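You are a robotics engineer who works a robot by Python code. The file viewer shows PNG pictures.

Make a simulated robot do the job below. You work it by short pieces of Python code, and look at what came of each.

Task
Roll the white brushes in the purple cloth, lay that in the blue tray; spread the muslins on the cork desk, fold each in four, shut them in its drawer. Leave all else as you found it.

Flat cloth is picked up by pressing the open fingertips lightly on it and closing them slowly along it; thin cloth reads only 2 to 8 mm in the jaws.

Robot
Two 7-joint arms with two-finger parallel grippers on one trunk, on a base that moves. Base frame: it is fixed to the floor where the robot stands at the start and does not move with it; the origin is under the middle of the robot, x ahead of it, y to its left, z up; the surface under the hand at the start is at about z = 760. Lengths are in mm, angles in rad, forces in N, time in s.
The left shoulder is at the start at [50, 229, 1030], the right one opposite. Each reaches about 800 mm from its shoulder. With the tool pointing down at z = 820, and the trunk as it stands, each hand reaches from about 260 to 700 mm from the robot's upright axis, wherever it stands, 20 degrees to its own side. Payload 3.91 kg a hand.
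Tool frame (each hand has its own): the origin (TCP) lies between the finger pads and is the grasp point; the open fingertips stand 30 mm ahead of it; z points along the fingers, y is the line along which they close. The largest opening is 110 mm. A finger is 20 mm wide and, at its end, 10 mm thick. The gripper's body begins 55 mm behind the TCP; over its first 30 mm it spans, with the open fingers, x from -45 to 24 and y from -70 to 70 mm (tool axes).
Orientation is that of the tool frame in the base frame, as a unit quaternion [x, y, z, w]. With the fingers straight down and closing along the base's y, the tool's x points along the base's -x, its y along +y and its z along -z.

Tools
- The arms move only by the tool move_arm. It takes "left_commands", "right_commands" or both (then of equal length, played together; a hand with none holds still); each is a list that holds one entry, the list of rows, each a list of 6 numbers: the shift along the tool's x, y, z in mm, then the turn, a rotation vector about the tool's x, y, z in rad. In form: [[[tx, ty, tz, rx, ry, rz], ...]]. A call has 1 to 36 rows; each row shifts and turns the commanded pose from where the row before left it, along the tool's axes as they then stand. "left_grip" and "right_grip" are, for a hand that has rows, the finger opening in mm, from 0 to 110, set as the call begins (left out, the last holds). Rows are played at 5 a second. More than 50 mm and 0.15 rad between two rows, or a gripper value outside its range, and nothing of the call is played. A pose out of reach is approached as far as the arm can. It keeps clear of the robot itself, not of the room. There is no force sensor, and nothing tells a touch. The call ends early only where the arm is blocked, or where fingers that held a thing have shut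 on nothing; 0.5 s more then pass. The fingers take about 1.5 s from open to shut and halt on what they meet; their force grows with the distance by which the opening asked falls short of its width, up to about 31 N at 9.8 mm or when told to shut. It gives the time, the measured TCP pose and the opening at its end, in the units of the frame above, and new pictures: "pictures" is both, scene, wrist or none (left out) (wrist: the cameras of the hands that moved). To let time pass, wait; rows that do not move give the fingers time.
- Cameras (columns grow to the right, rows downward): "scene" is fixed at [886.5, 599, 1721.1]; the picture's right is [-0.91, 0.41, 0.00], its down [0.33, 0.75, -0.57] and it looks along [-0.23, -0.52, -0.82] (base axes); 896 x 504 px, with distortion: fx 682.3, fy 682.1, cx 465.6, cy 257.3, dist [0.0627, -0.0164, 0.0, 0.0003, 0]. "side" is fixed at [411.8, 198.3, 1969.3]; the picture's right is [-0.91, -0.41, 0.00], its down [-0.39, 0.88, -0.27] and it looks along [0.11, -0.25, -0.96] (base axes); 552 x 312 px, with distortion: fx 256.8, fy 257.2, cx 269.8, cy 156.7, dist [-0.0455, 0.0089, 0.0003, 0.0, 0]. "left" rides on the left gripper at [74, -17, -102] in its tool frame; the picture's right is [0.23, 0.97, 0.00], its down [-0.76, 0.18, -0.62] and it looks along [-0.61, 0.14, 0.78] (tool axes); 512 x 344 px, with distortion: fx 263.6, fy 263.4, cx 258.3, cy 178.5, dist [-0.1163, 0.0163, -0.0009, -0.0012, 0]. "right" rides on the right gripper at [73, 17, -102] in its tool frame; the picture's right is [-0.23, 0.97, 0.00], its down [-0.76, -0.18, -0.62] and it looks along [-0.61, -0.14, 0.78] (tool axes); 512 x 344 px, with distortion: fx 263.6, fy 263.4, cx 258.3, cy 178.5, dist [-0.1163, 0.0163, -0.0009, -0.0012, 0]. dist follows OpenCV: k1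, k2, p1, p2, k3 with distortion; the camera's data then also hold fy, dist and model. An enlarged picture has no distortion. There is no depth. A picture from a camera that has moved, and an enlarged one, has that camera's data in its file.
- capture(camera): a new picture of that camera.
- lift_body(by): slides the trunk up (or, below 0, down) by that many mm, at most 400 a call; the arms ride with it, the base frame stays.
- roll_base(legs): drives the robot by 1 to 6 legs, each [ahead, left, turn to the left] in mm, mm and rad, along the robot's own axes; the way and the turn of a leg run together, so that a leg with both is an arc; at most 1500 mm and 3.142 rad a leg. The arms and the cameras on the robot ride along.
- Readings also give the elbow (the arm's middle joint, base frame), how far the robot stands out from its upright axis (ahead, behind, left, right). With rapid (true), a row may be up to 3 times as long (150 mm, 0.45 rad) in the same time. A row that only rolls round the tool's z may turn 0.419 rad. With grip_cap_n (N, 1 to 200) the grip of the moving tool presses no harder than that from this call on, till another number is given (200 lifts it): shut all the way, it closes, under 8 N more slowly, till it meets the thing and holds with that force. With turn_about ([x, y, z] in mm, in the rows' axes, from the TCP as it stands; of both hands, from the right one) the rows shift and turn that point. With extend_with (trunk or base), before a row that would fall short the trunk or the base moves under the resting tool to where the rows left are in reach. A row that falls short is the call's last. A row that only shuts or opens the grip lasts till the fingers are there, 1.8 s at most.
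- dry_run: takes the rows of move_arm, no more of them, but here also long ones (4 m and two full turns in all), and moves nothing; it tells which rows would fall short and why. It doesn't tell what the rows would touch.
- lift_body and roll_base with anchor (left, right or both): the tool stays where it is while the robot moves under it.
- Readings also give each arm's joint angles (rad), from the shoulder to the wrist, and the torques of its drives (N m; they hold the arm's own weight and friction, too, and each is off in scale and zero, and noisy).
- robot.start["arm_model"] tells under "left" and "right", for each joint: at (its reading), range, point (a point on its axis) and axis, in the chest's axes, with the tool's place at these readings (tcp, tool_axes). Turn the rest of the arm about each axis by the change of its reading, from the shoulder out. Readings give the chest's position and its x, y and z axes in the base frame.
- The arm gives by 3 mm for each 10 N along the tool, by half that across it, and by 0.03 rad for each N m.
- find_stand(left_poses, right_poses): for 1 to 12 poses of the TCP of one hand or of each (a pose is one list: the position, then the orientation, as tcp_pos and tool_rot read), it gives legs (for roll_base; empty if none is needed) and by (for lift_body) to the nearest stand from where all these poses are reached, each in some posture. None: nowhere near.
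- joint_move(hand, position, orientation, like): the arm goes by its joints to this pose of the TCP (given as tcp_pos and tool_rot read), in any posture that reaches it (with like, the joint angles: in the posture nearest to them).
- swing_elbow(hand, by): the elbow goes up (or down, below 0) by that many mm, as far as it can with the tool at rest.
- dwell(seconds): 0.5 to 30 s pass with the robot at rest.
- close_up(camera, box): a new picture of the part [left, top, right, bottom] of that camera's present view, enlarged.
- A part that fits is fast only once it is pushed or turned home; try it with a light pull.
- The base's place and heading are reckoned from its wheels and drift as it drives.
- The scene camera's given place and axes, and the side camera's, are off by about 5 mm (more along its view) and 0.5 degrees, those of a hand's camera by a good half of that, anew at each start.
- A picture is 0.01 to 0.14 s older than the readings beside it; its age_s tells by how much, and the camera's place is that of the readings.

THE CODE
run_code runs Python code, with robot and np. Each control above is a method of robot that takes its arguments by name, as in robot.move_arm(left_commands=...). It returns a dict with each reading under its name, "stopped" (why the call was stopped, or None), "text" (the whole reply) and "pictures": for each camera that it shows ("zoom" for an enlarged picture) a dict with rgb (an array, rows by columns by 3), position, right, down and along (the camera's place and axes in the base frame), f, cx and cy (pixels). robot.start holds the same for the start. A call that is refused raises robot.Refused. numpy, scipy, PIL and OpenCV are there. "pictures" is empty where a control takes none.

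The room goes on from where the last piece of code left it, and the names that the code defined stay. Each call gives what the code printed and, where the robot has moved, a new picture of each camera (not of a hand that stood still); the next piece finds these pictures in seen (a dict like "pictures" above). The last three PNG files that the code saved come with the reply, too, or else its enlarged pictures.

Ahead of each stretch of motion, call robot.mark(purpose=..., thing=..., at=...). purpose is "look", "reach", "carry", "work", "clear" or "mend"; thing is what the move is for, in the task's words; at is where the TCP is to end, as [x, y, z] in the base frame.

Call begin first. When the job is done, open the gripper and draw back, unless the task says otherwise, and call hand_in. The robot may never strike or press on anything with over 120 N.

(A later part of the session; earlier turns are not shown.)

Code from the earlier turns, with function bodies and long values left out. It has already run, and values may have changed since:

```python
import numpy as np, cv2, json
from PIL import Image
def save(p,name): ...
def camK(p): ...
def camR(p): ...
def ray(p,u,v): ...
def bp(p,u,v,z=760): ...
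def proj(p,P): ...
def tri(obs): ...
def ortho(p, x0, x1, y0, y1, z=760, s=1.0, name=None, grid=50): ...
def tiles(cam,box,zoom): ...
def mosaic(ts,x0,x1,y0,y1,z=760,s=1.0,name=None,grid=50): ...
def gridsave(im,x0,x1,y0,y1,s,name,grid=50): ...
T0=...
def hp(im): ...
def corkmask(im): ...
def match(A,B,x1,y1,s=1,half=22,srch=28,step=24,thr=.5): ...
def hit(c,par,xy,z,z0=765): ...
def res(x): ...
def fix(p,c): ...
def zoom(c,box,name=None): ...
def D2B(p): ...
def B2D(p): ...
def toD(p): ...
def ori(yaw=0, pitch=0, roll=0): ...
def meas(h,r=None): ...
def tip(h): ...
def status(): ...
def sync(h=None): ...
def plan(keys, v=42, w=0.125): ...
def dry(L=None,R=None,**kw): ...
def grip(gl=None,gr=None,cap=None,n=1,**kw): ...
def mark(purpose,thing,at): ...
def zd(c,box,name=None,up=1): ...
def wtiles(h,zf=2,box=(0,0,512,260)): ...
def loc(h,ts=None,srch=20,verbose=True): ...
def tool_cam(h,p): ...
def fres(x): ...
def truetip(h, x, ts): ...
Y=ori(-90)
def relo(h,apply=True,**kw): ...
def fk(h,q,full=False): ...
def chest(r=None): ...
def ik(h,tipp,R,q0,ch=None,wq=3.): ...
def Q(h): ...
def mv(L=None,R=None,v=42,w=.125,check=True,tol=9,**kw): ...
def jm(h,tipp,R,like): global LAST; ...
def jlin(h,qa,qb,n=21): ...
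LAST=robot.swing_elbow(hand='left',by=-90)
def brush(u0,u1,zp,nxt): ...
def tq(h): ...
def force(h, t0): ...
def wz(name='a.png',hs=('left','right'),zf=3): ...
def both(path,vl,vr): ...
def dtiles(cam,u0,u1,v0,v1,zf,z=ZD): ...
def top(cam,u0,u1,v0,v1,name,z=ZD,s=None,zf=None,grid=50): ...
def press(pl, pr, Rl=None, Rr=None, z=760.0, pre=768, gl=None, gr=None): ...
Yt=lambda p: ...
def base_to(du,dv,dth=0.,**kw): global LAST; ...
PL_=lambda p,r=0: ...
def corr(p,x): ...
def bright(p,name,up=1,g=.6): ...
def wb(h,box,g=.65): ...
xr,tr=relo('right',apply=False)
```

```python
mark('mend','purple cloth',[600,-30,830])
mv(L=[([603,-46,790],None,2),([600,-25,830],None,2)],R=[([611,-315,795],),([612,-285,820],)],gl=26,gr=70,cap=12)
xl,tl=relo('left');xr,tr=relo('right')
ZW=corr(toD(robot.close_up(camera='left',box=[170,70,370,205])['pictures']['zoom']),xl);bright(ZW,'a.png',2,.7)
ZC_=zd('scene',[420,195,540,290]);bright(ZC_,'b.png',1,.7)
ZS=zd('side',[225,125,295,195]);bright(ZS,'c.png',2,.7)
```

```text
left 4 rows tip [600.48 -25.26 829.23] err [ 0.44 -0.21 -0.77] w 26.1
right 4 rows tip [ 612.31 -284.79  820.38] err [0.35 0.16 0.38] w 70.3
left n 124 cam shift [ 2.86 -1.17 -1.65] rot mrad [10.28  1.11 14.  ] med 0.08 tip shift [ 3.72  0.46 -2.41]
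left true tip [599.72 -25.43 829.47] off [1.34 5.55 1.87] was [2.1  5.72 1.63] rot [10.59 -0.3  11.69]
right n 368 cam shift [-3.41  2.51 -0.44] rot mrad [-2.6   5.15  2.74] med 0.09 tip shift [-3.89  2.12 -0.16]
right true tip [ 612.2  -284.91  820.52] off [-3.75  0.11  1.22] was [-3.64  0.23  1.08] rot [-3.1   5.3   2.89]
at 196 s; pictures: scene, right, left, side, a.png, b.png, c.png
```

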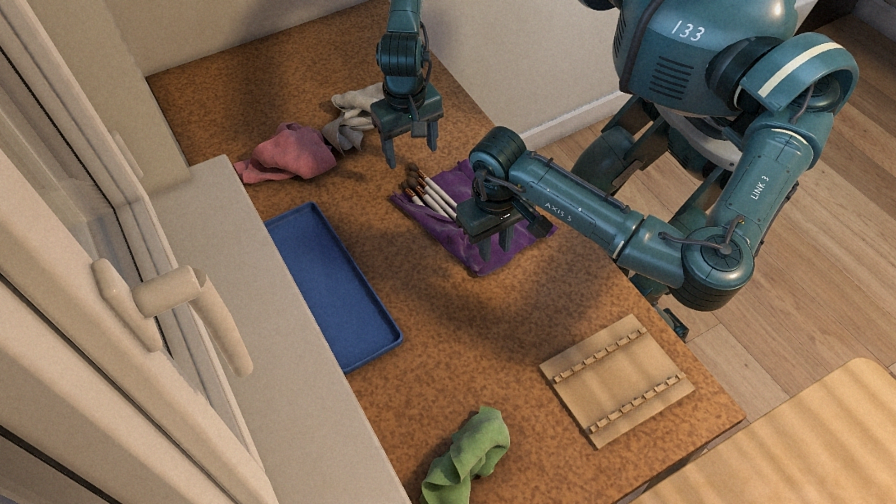

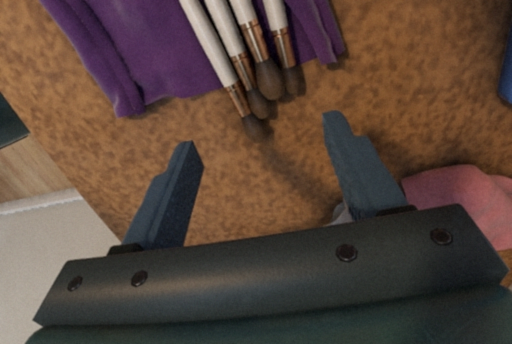

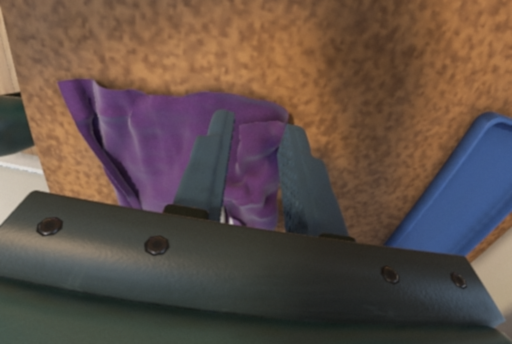

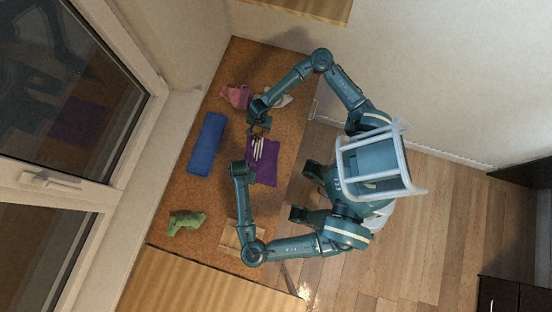

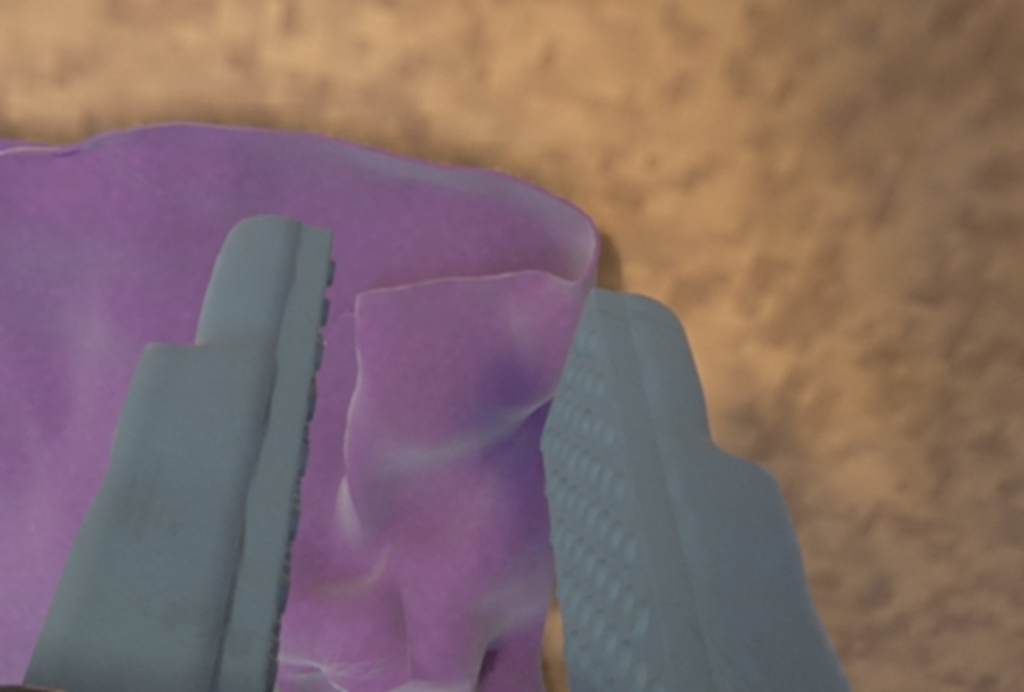

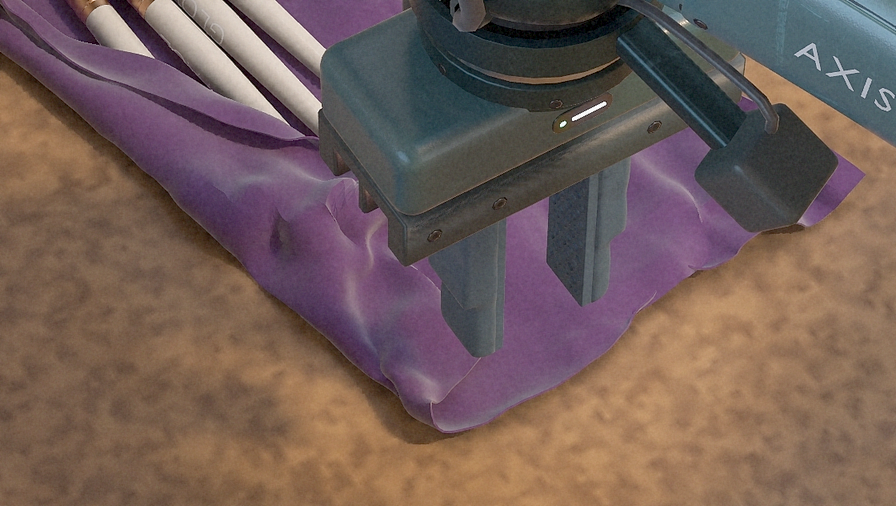

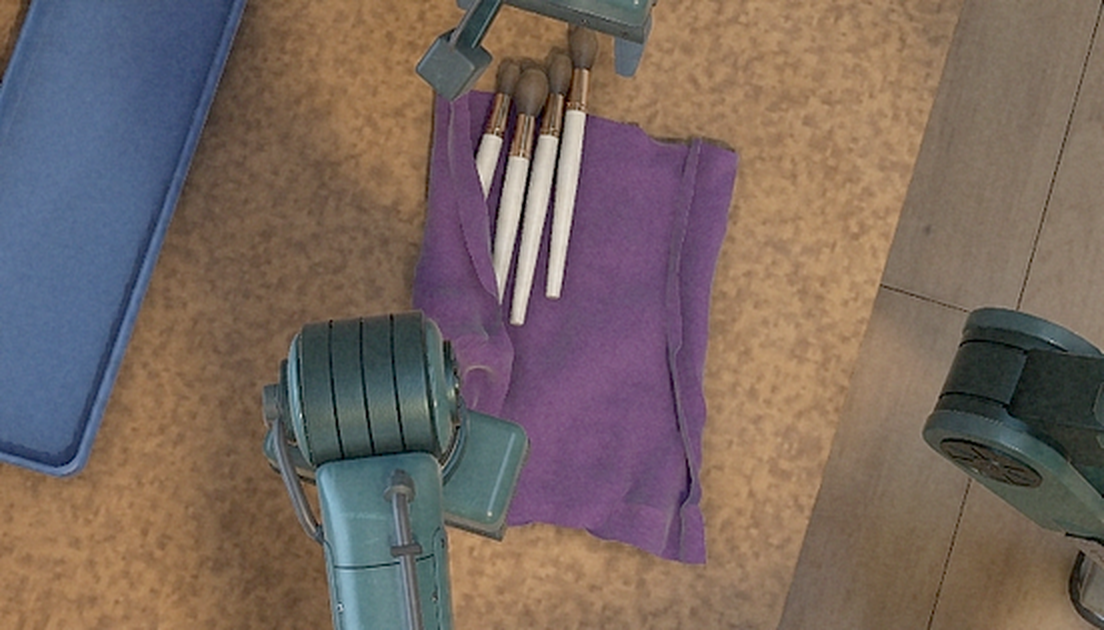

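```python
print(tri([(ZW,357/2,296/2),(toD(fix(T0['scene'][0],'scene')) if False else ZC_,478,357)]))
mark('mend','purple cloth',[610,-68,764])
RLp=ori(-90,-3)
mv(L=[([598,-68,795],RLp,2)],R=[([614,-252,800],Y)],gl=28,gr=56)
press([598,-68],None,RLp,z=762,pre=772)
mv(L=[([605,-68,762],None,2)],gl=14)
mv(L=[([611,-68,762.5],None,3)],gl=0)
mv(L=[([615,-66,790],Y,3)])
Image.fromarray(wb('left',[150,40,370,188])).save('a.png');bright(zd('scene',[380,160,560,290]),'b.png',1,.7)
```

```text
(array([592.55, -59.91, 757.29]), [array([ 0.1, -2.4]), array([-1.2, -2.1])])
left 2 rows tip [598.78 -67.92 794.62] err [ 0.91  0.15 -0.39] w 29.0
right 2 rows tip [ 614.22 -250.96  799.42] err [ 0.3   1.03 -0.58] w 58.4
{'left': (762, np.float64(1.8))}
left 2 rows tip [605.45 -68.73 763.81] err [ 0.46 -0.69  1.81] w 14.2
left 3 rows tip [610.56 -68.25 763.81] err [-0.56 -0.25  1.31] w 2.0
left 3 rows tip [615.55 -65.52 789.67] err [ 0.55  0.56 -0.33] w 2.0
at 201 s; pictures: scene, right, left, side, a.png, b.png
```

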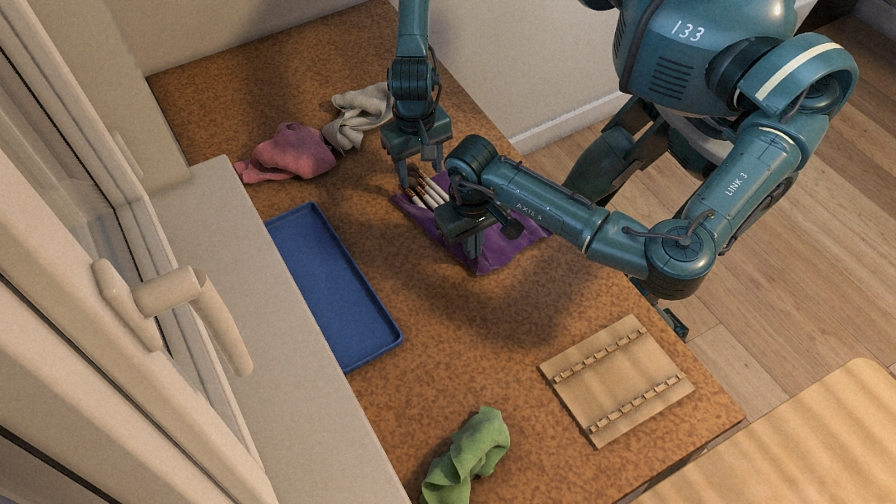

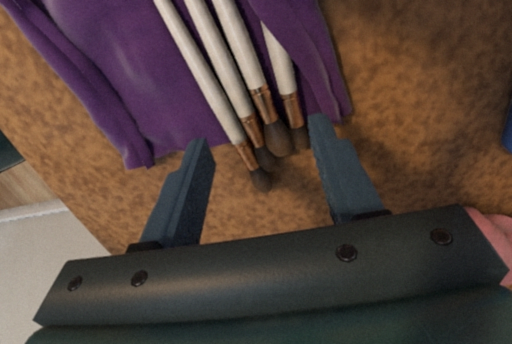

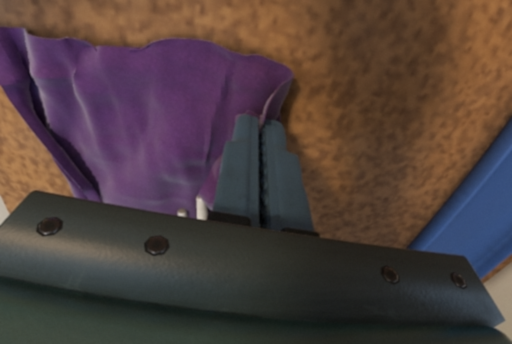

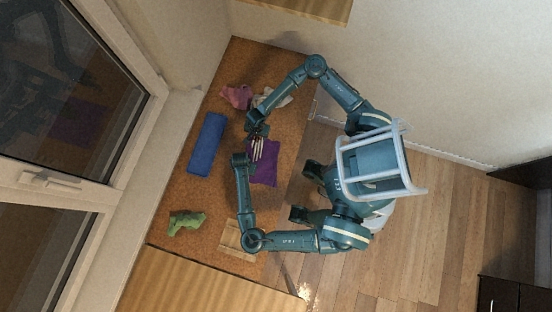

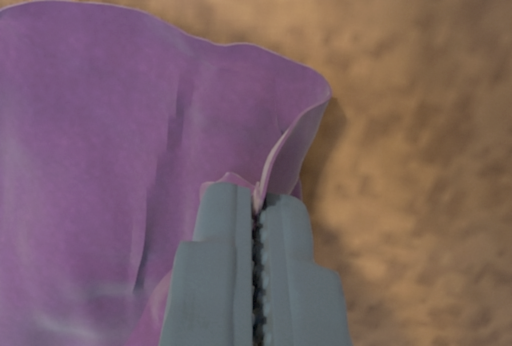

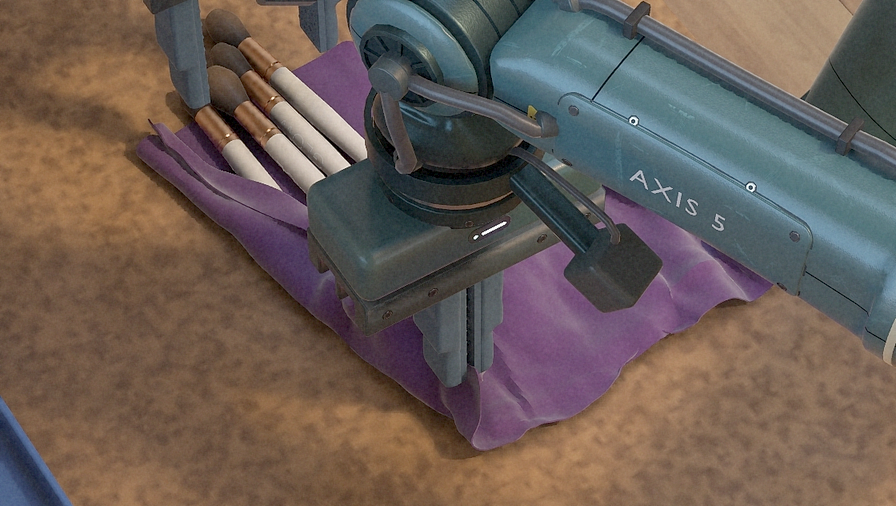

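```python
mark('mend','purple cloth',[712,-52,770])
mv(L=[([640,-62,800],Y,3),([660,-58,797],None,2)],R=[([611,-250,775],Y),([611,-250,764],)],gr=66)
mv(L=[([695,-54,785],None,4),([716,-50,769],None,3)],R=[([634,-249,763.5],),([638,-248,763],)],gr=110)
mv(R=[([636,-248,795],None,2)])
Image.fromarray(np.hstack([wb('left',[0,0,400,269]),wb('right',[60,0,460,269])])).save('a.png')
top('scene',420,760,-340,20,'b.png',z=770,grid=20);top('side',420,760,-340,20,'c.png',z=770,grid=20);
```

```text
left 5 rows tip [660.15 -57.42 796.67] err [ 0.15  0.67 -0.33] w 2.0
right 5 rows tip [ 611.09 -249.2   764.02] err [0.18 0.8  0.02] w 66.3
left 7 rows tip [716.23 -49.67 768.37] err [ 0.19  0.37 -0.63] w 2.0
right 7 rows tip [ 638.39 -247.27  763.02] err [0.47 0.72 0.02] w 109.6
right 2 rows tip [ 636.41 -247.85  794.52] err [ 0.49  0.14 -0.48] w 109.6
at 205 s; pictures: scene, right, left, side, a.png, b.png, c.png
```

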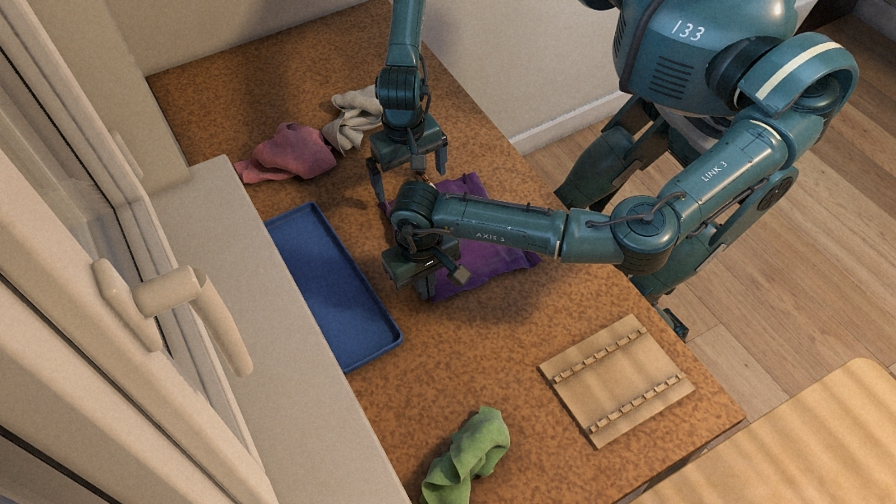

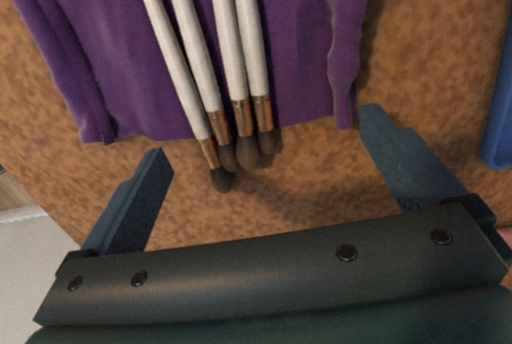

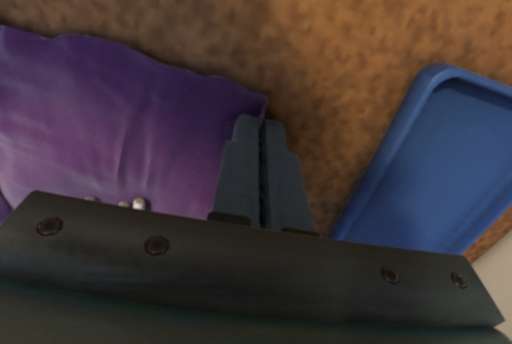

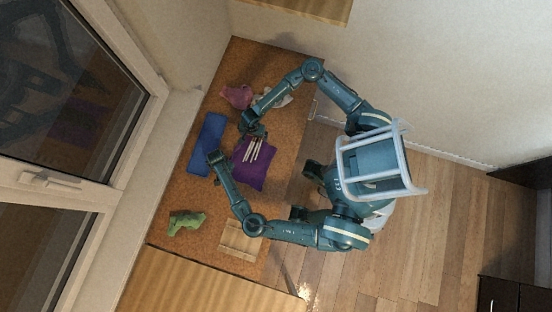

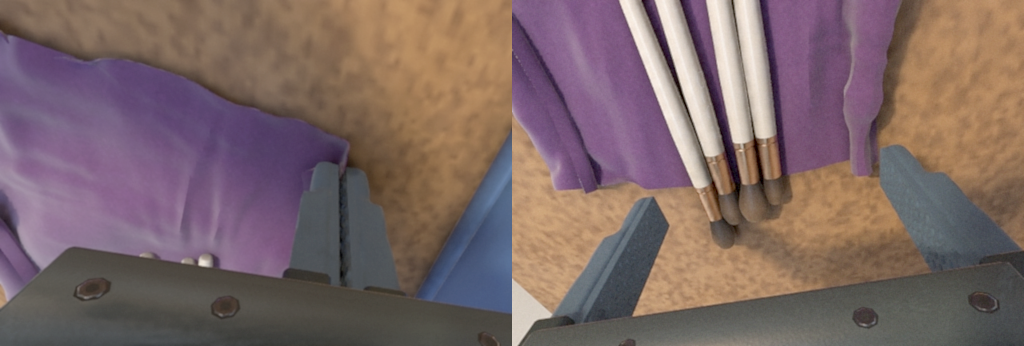

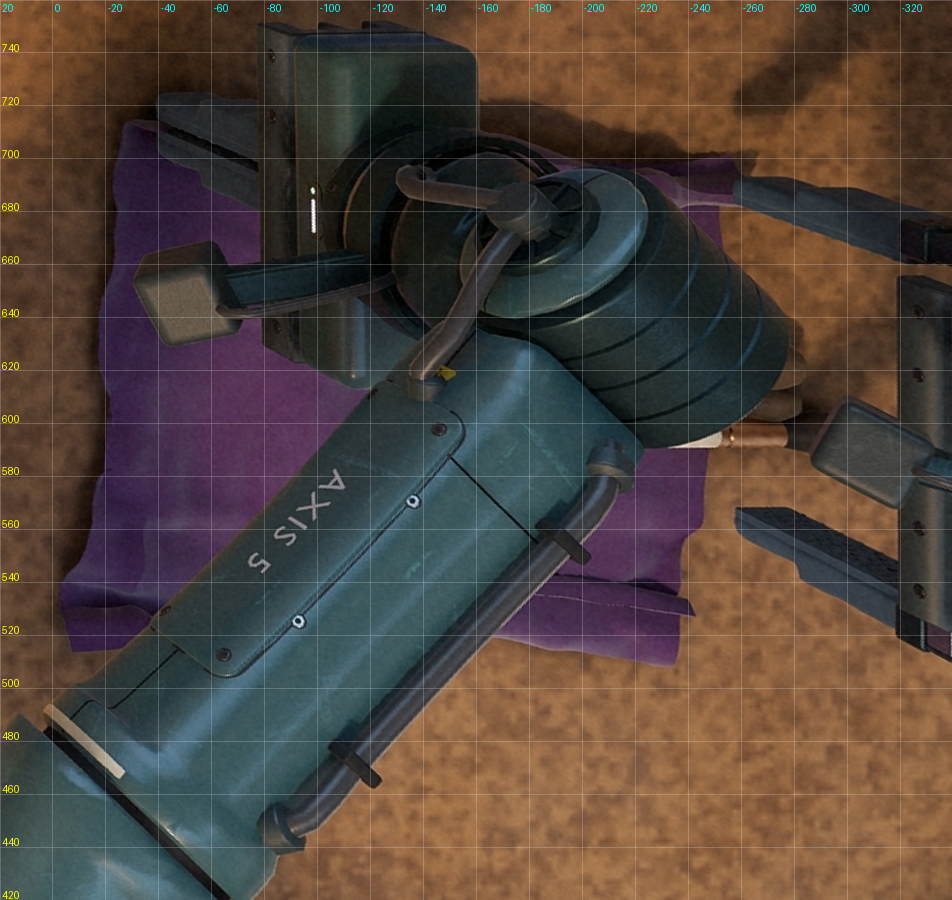

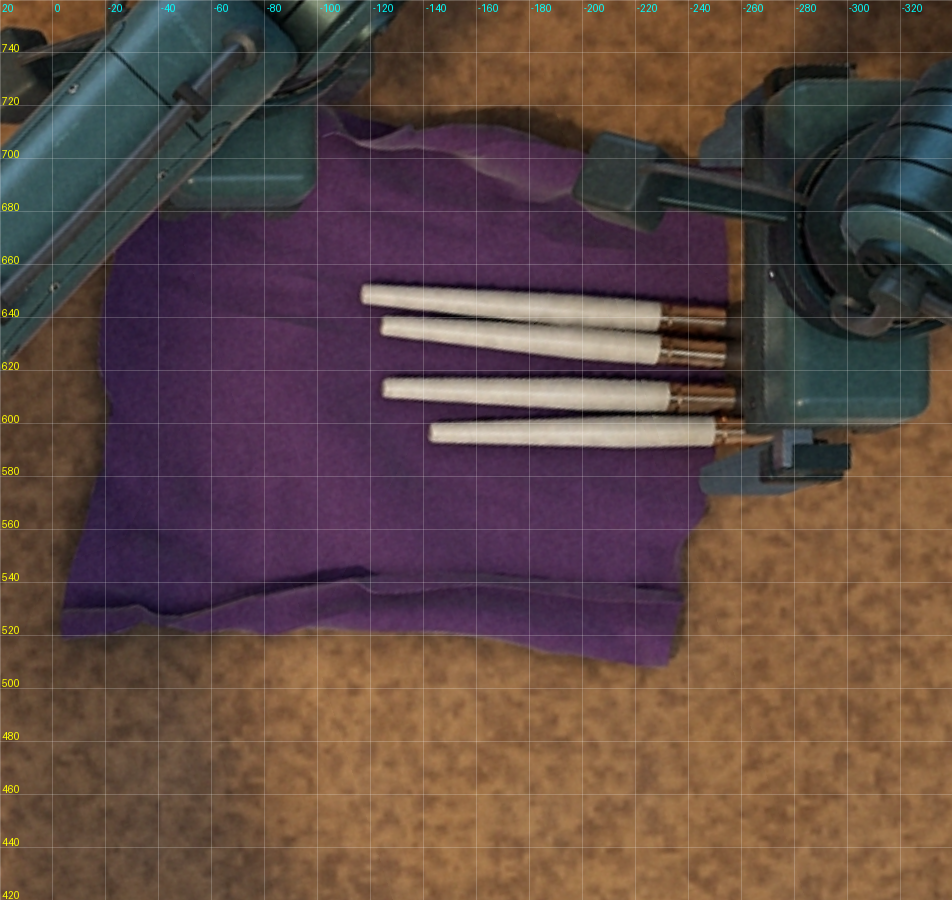

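```python
mark('mend','white brushes',[623,-291,768])
mv(L=[([716,-50,772],ori(-90,0,-16),3),([716,-50,775],ori(-90,0,-32),2)],R=[([624,-312,795],Y),([624,-312,766],)],gr=58)
mv(R=[([624,-291,766],None,4),([624,-296,790],None,2),([620,-218,792],ori(-92),3),([620,-218,765.5],None,3)],gr=58) if False else None
mv(R=[([624,-291,766],None,4),([624,-296,790],None,2)])
mv(R=[([620,-216,792],ori(-92),3),([620,-216,765.5],None,3)],gr=74)
try: grip(gr=0,cap=8)
except RuntimeError: pass
print(LAST['right_gripper_width'])
Image.fromarray(wb('right',[100,0,440,228])).save('a.png');top('side',480,760,-340,20,'c.png',z=770,grid=20);
```

```text
left 6 rows tip [716.08 -50.01 775.13] err [ 0.04 -0.01  0.13] w 2.0
right 6 rows tip [ 624.02 -311.1   765.02] err [ 0.06  0.94 -0.98] w 79.5
right 6 rows tip [ 624.21 -294.75  789.92] err [ 0.22  1.33 -0.08] w 57.8
right 6 rows tip [ 620.09 -215.18  765.02] err [ 0.1   0.91 -0.48] w 73.6
right 1 rows tip [ 619.83 -215.2   765.32] err [-0.21  0.84 -0.18] w 44.9
44.9
at 218 s; pictures: scene, right, left, side, a.png, c.png
```

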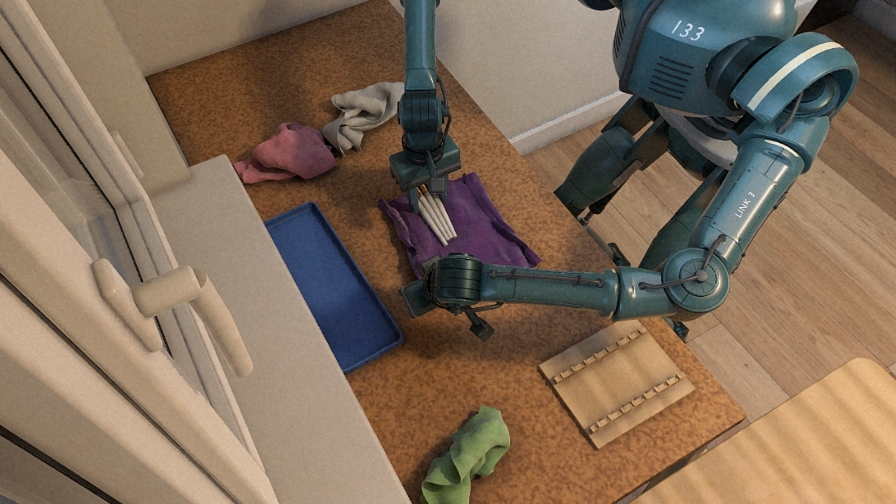

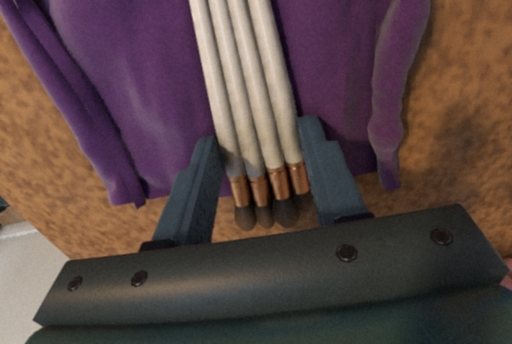

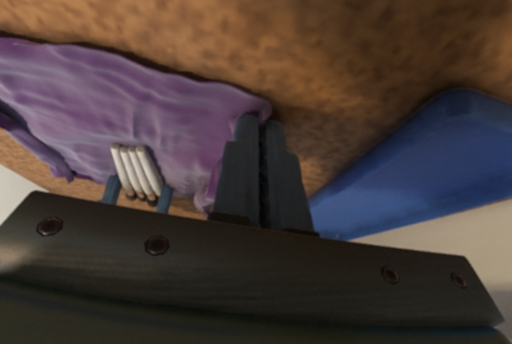

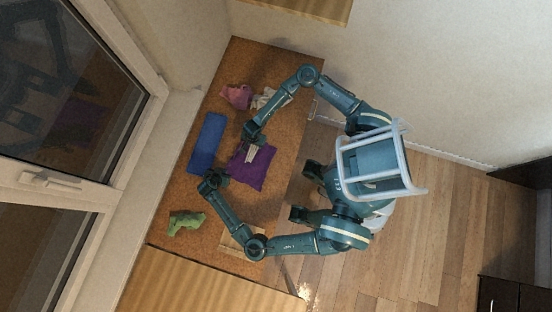

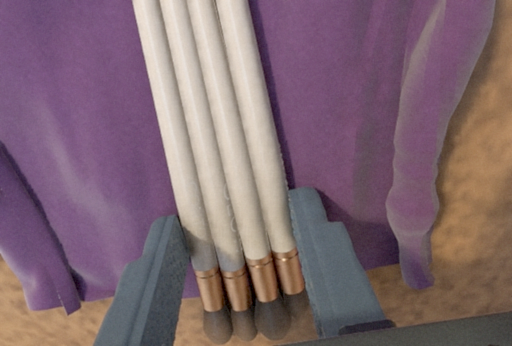

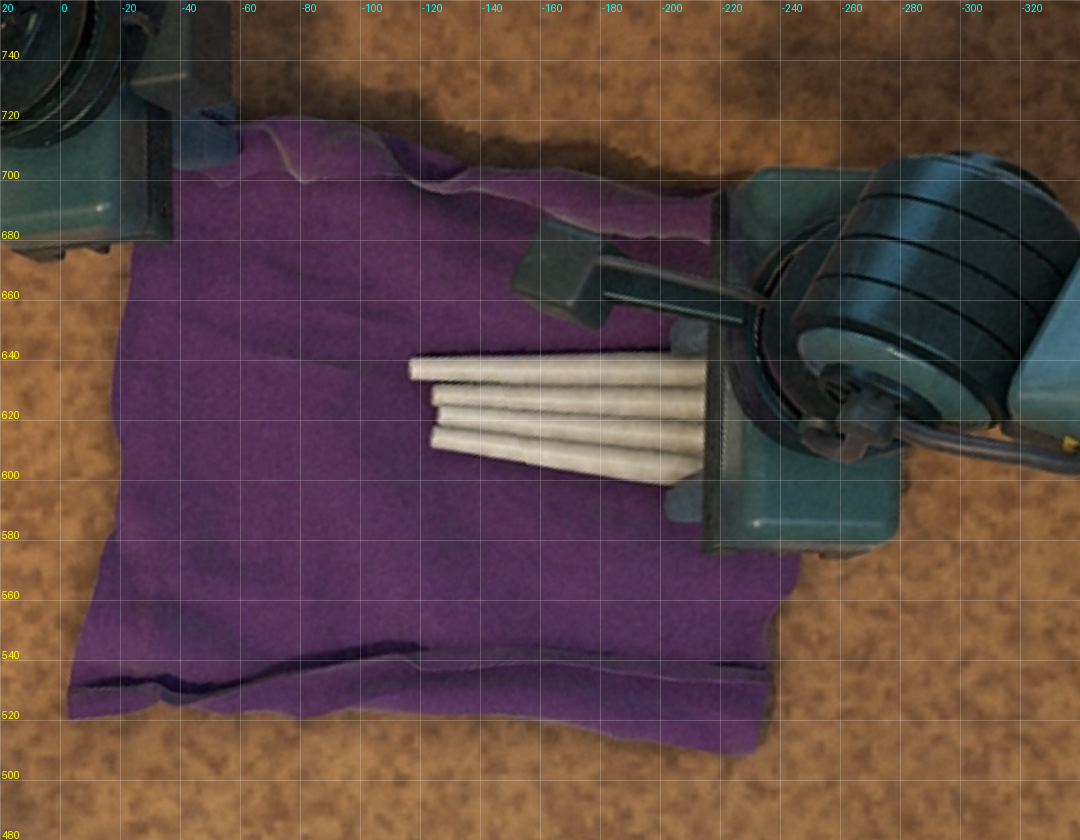

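```python
mark('mend','white brushes',[644,-151,766])
mv(R=[([621,-214,772],None,2),([643,-153,772],ori(-93.5),6),([644,-151,766],None,2)])
mv(R=[([644,-151,766],None,2),([644,-153,795],None,2)],gr=53)
mv(L=[([716,-50,772],Y,1)],R=[([690,-232,800],ori(-95))],gr=32)
xr,tr=relo('right')
ZW=corr(toD(robot.close_up(camera='right',box=[150,0,410,175])['pictures']['zoom']),xr);bright(ZW,'a.png',2,.7)
top('side',480,760,-300,20,'c.png',z=770,grid=20);ZC_=zd('scene',[355,165,475,260]);bright(ZC_,'b.png',1,.7)
```

```text
right 10 rows tip [ 644.89 -150.01  765.52] err [ 0.94  1.12 -0.48] w 44.9
right 4 rows tip [ 643.91 -152.77  794.92] err [-0.08  0.31 -0.08] w 52.8
left 5 rows tip [716.81 -49.41 772.07] err [0.81 0.5  0.07] w 2.0
right 5 rows tip [ 690.32 -231.91  799.62] err [ 0.44  0.04 -0.38] w 31.7
right n 226 cam shift [-3.41  3.11 -0.47] rot mrad [-1.22  6.35  2.05] med 0.1 tip shift [-4.1   2.9  -0.23]
right true tip [ 689.94 -231.13  799.55] off [-4.13  0.89  1.15] was [-3.75  0.11  1.22] rot [-1.71  6.54  2.21]
at 226 s; pictures: scene, right, left, side, a.png, c.png, b.png
```

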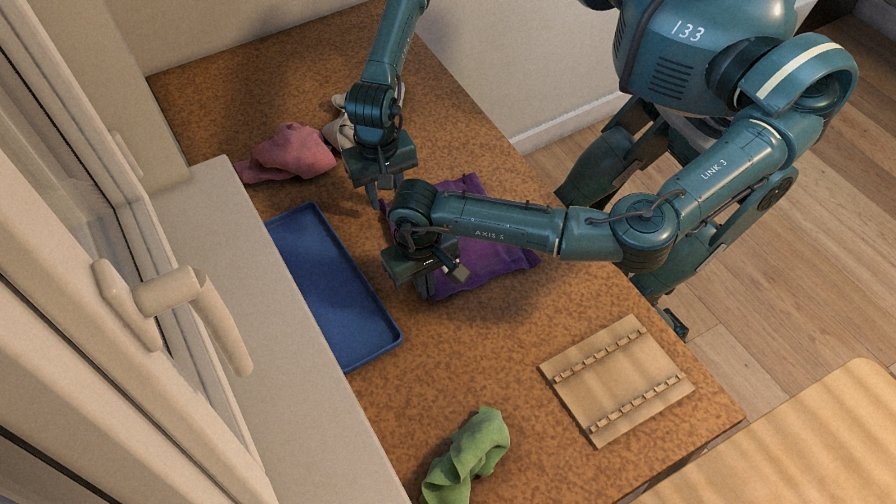

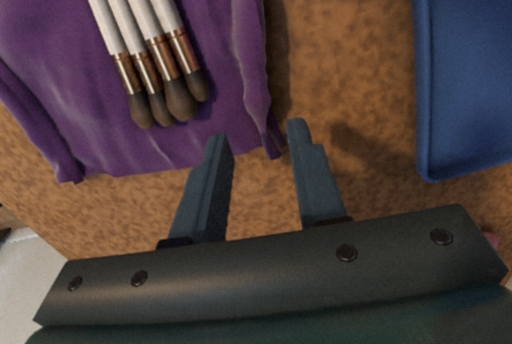

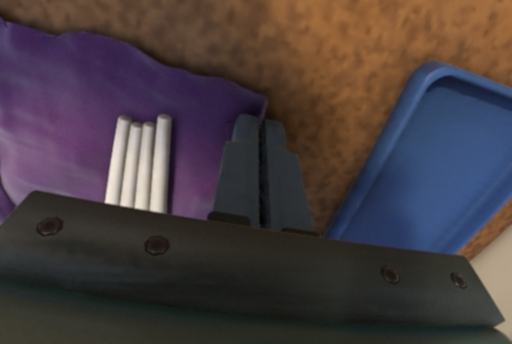

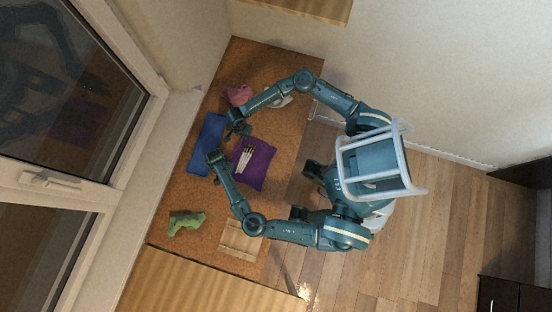

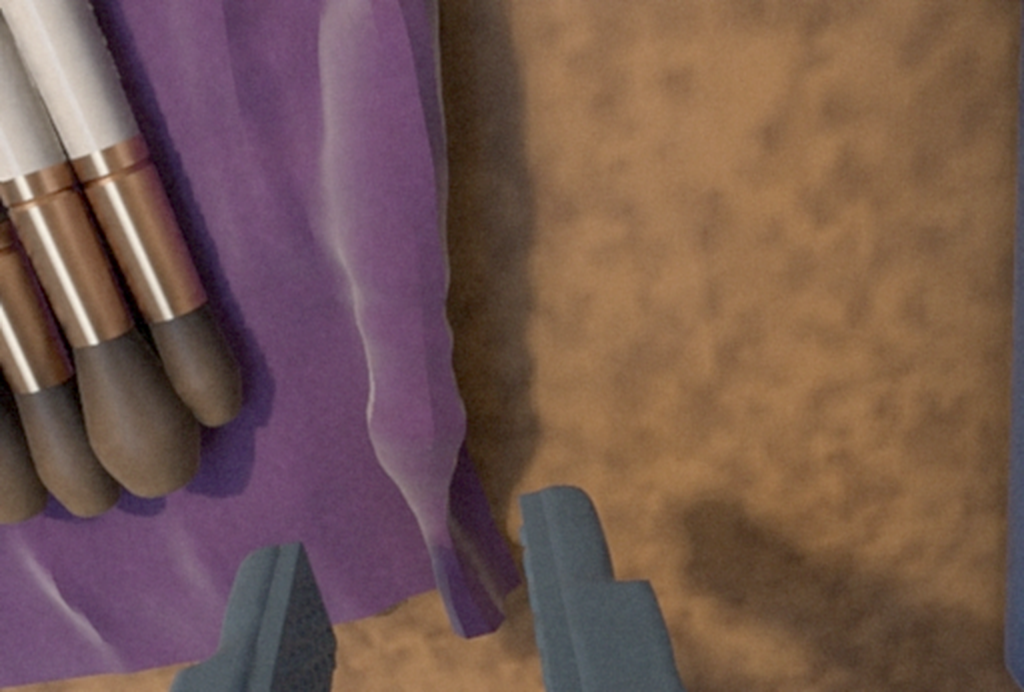

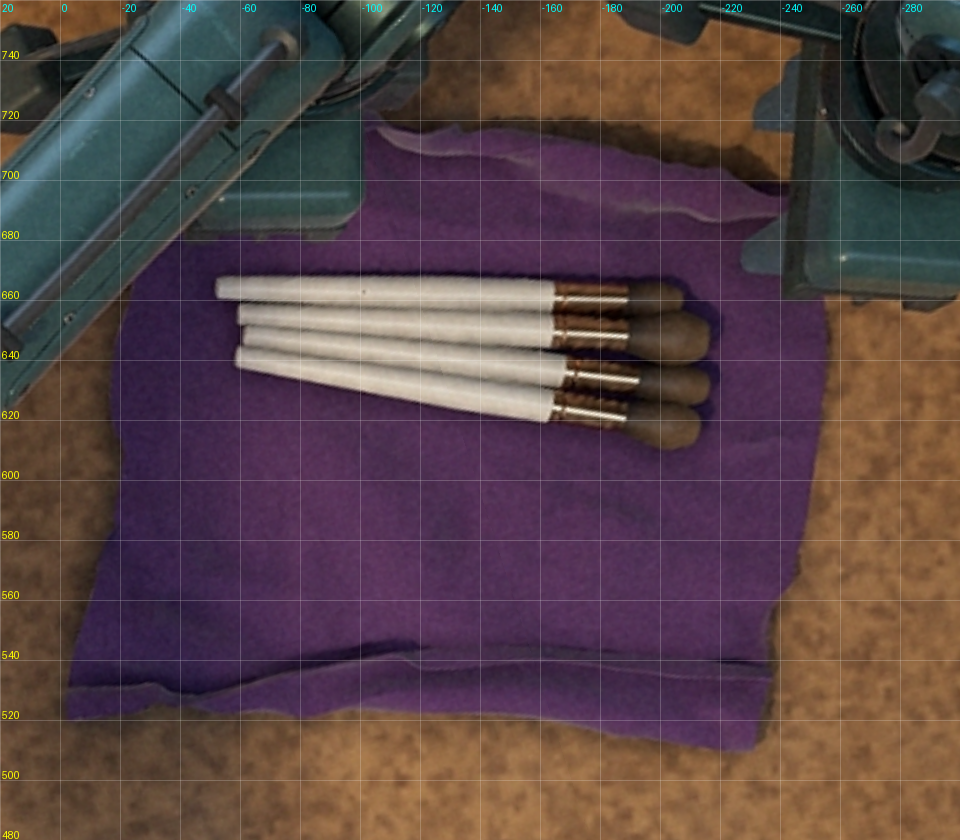

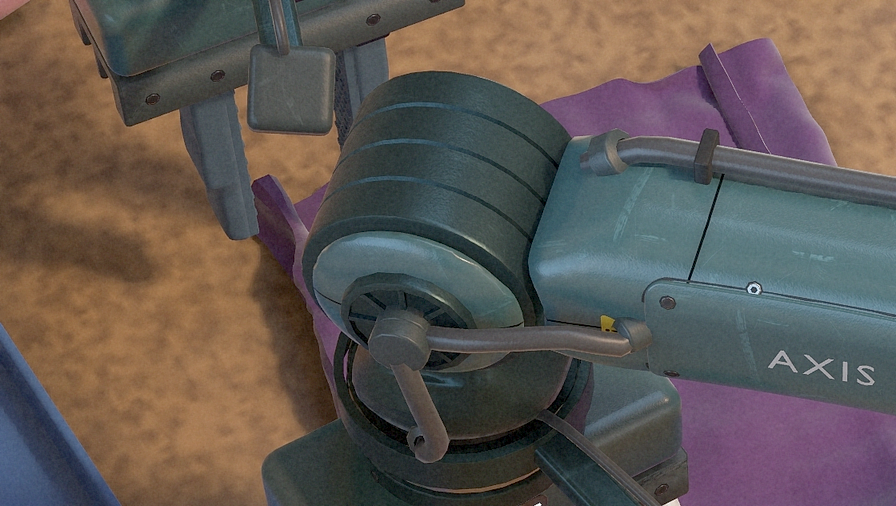

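```python
mark('mend','purple cloth',[693,-228,772])
mv(R=[([693,-228,771.5],None,3)])
grip(gr=0,cap=10)
assert LAST['right_gripper_width']>.8
mark('work','purple cloth',[628,-224,783])
def pair(Lp,Rp,yaw=-94):
    f=lambda P:[([p[0],p[1],p[2]],ori(yaw,p[3]))+tuple(p[4:]) for p in P]
    return dict(L=f(Lp),R=f(Rp))
mv(**pair([(704,-48,795,6,2),(676,-45,812,18,2),(650,-43,802,30,2),(634,-42,782,42,3)],[(698,-228,795,6),(672,-226,812,18),(646,-224,802,30),(628,-222,783,42)]))
wz(zf=1.4);bright(zd('scene',[380,170,530,300]),'b.png',1,.7)
```

```text
right 3 rows tip [ 693.57 -227.52  771.15] err [ 0.7   0.42 -0.35] w 31.7
right 1 rows tip [ 693.47 -227.51  770.95] err [ 0.6   0.44 -0.55] w 1.7
left 9 rows tip [634.01 -41.69 781.69] err [ 0.    0.3  -0.32] w 2.0
right 9 rows tip [ 628.09 -221.28  782.31] err [ 0.14  0.76 -0.65] w 2.0
at 231 s; pictures: scene, right, left, side, a.png, b.png
```

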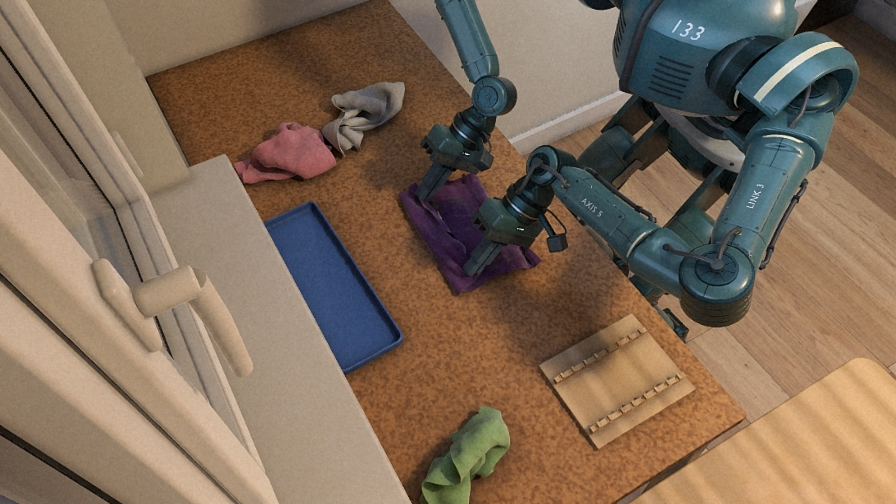

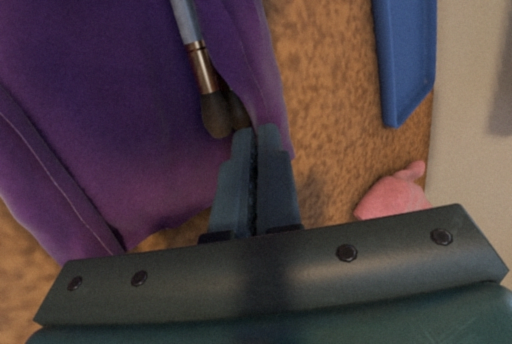

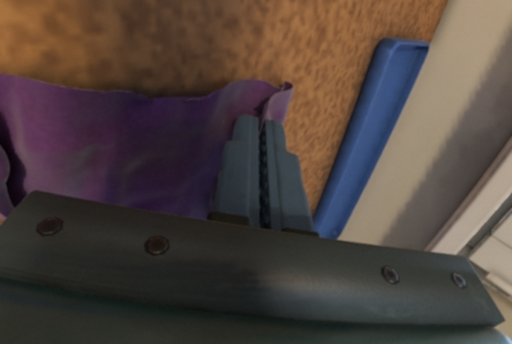

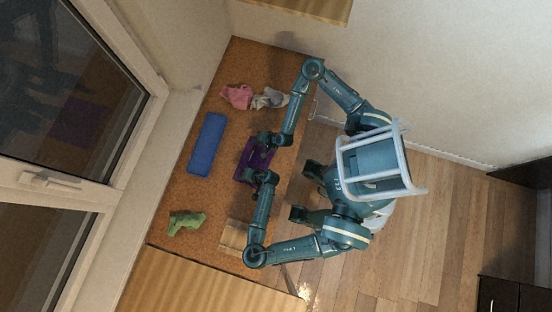

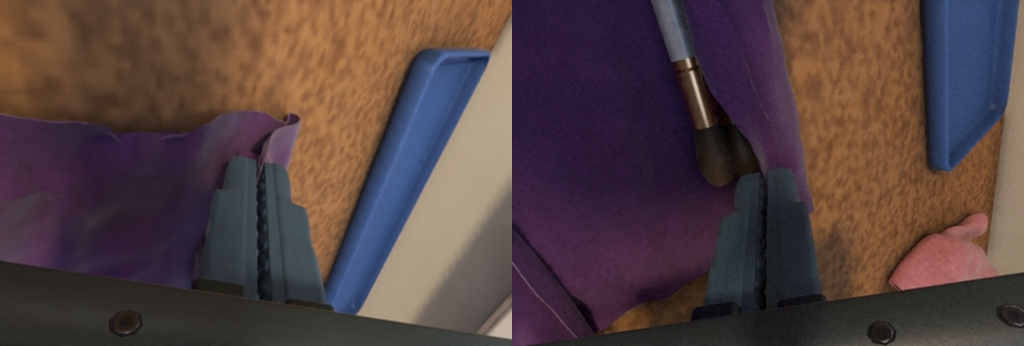

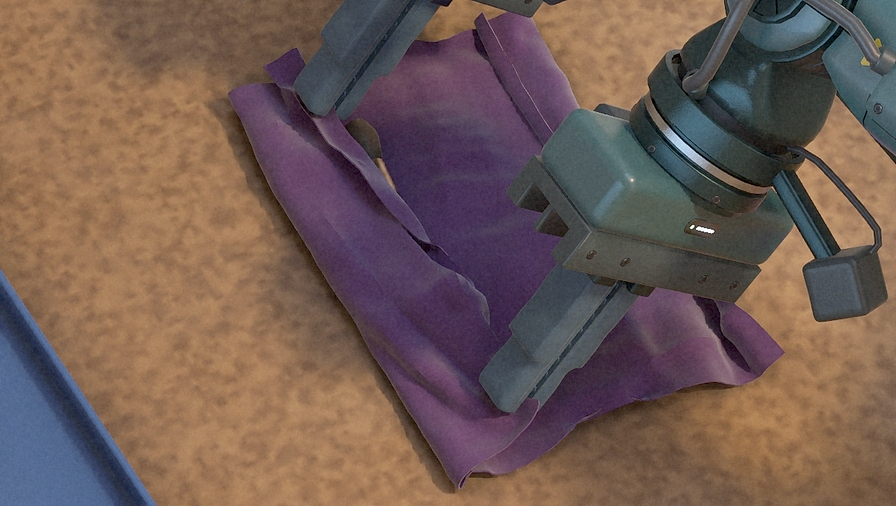

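```python
mark('reach','purple cloth',[530,-212,800])
mv(**pair([(626,-42,781,38,2),(612,-41,779,26,2),(590,-40,783,12,2),(530,-35,800,0,3)],[(620,-222,782,38),(606,-221,781,26),(585,-220,785,12),(530,-212,800,0)]),gl=26,gr=26)
xl,tl=relo('left');xr,tr=relo('right')
ZL=corr(toD(robot.close_up(camera='left',box=[170,60,350,181])['pictures']['zoom']),xl);ZW=corr(toD(robot.close_up(camera='right',box=[160,50,340,171])['pictures']['zoom']),xr)
Image.fromarray((255*(np.hstack([ZL['rgb'],ZW['rgb']])/255.)**.65).astype(np.uint8)).save('a.png')
top('side',470,720,-290,30,'c.png',z=770,grid=20);ZC_=zd('scene',[390,160,560,300]);bright(ZC_,'b.png',1,.7)
```

```text
left 9 rows tip [530.17 -34.42 799.97] err [ 0.22  0.62 -0.03] w 26.1
right 9 rows tip [ 530.04 -211.55  799.75] err [-0.04  0.46 -0.25] w 26.1
left n 77 cam shift [ 3.66 -1.99 -1.21] rot mrad [11.34 -1.39 14.  ] med 0.08 tip shift [ 4.87 -0.31 -2.02]
left true tip [531.68 -35.04 800.37] off [2.85 4.93 2.27] was [1.34 5.55 1.87] rot [11.54 -2.81 11.69]
right n 166 cam shift [-3.97  1.48 -0.69] rot mrad [-4.05  5.95  2.39] med 0.08 tip shift [-4.59  0.89 -0.26]
right true tip [ 529.57 -213.55  799.72] off [-4.6  -1.12  1.12] was [-4.13  0.89  1.15] rot [-4.54  6.13  2.54]
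at 233 s; pictures: scene, right, left, side, a.png, c.png, b.png
```

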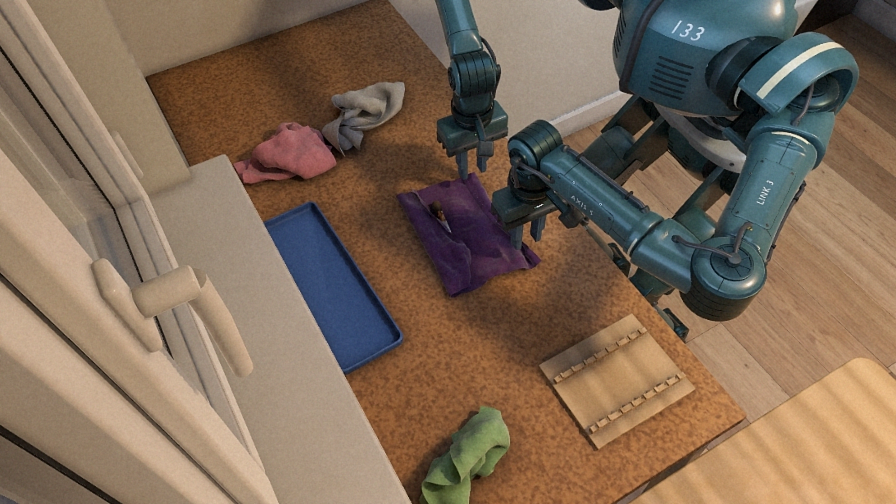

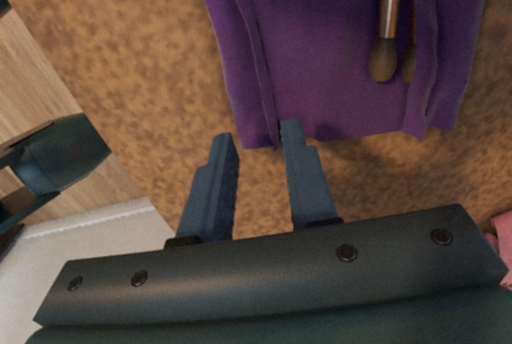

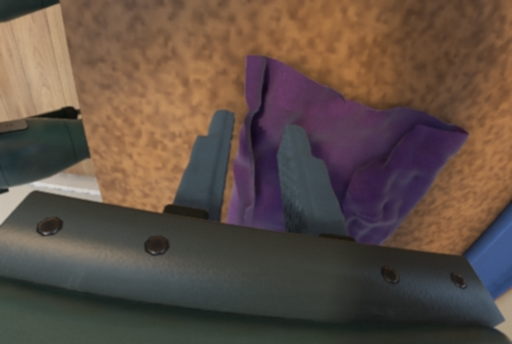

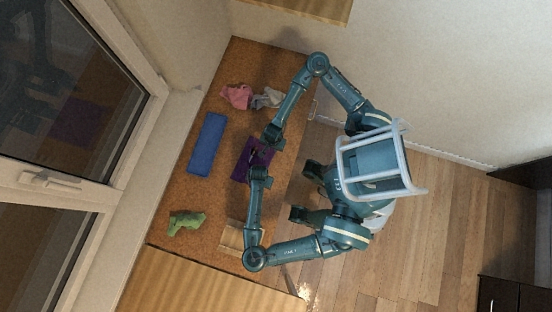

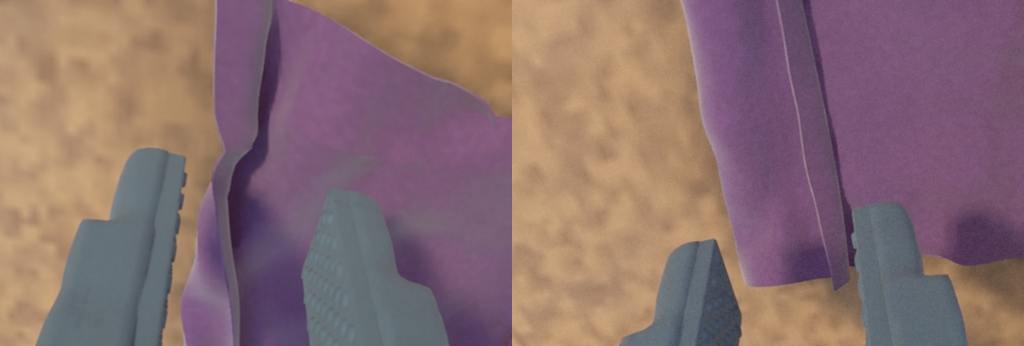

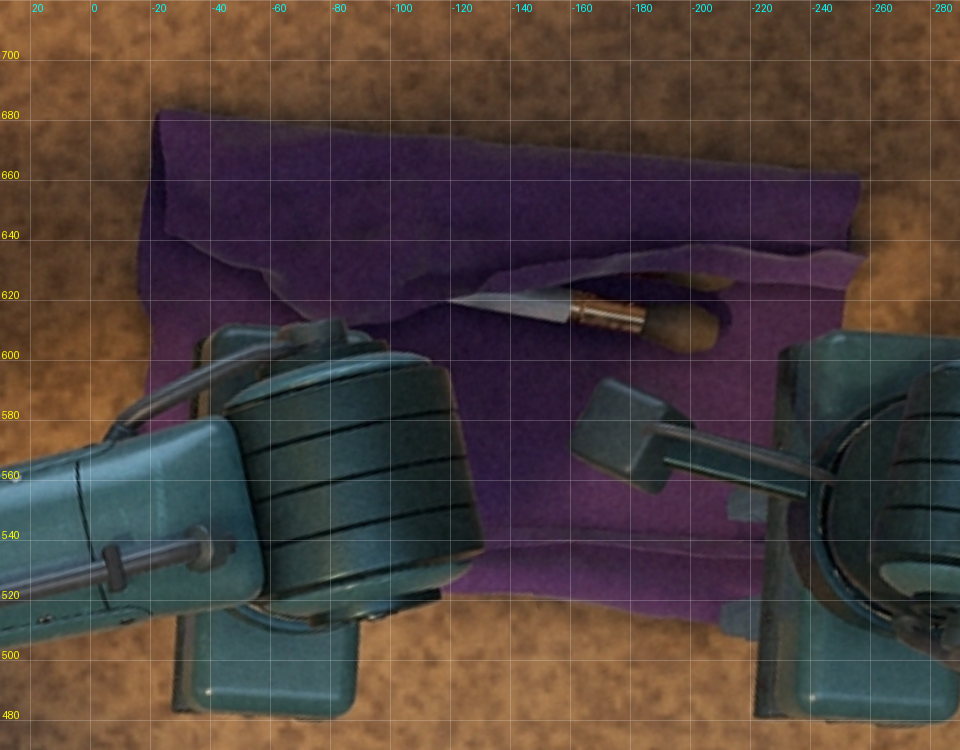

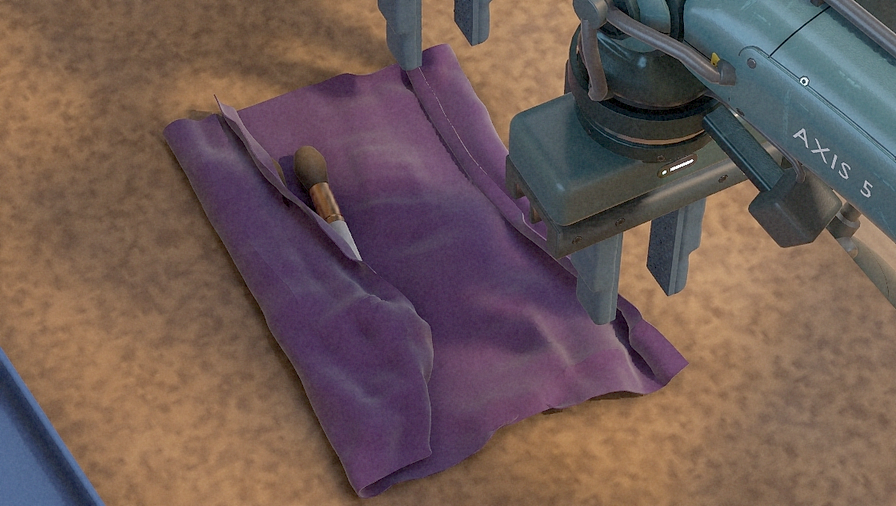

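```python
Y4=ori(-94)
mark('work','purple cloth',[534,-214,768])
mv(L=[([527,-30,767],Y4,3)],R=[([534,-214,768],Y4)])
grip(gl=0,gr=0,cap=10)
mv(**pair([(522,-30,800,0,3),(545,-31,850,0,3)],[(520,-214,800,0),(538,-215,850,0)]))
wz(zf=1.4);bright(zd('scene',[390,140,560,300]),'b.png',1,.7);bright(zd('side',[235,125,305,200]),'c.png',2,.7)
```

```text
left 3 rows tip [527.3  -30.21 767.27] err [ 0.34 -0.17  0.27] w 26.1
right 3 rows tip [ 534.3  -213.22  767.42] err [ 0.26  0.82 -0.58] w 26.1
left 1 rows tip [527.3  -30.21 767.27] err [ 0.34 -0.17  0.27] w 1.7
right 1 rows tip [ 534.4  -213.25  767.32] err [ 0.35  0.71 -0.68] w 1.7
left 6 rows tip [545.41 -30.64 850.17] err [0.4  0.28 0.17] w 1.7
right 6 rows tip [ 538.37 -214.25  849.72] err [ 0.37  0.75 -0.28] w 1.7
at 238 s; pictures: scene, right, left, side, a.png, b.png, c.png
```

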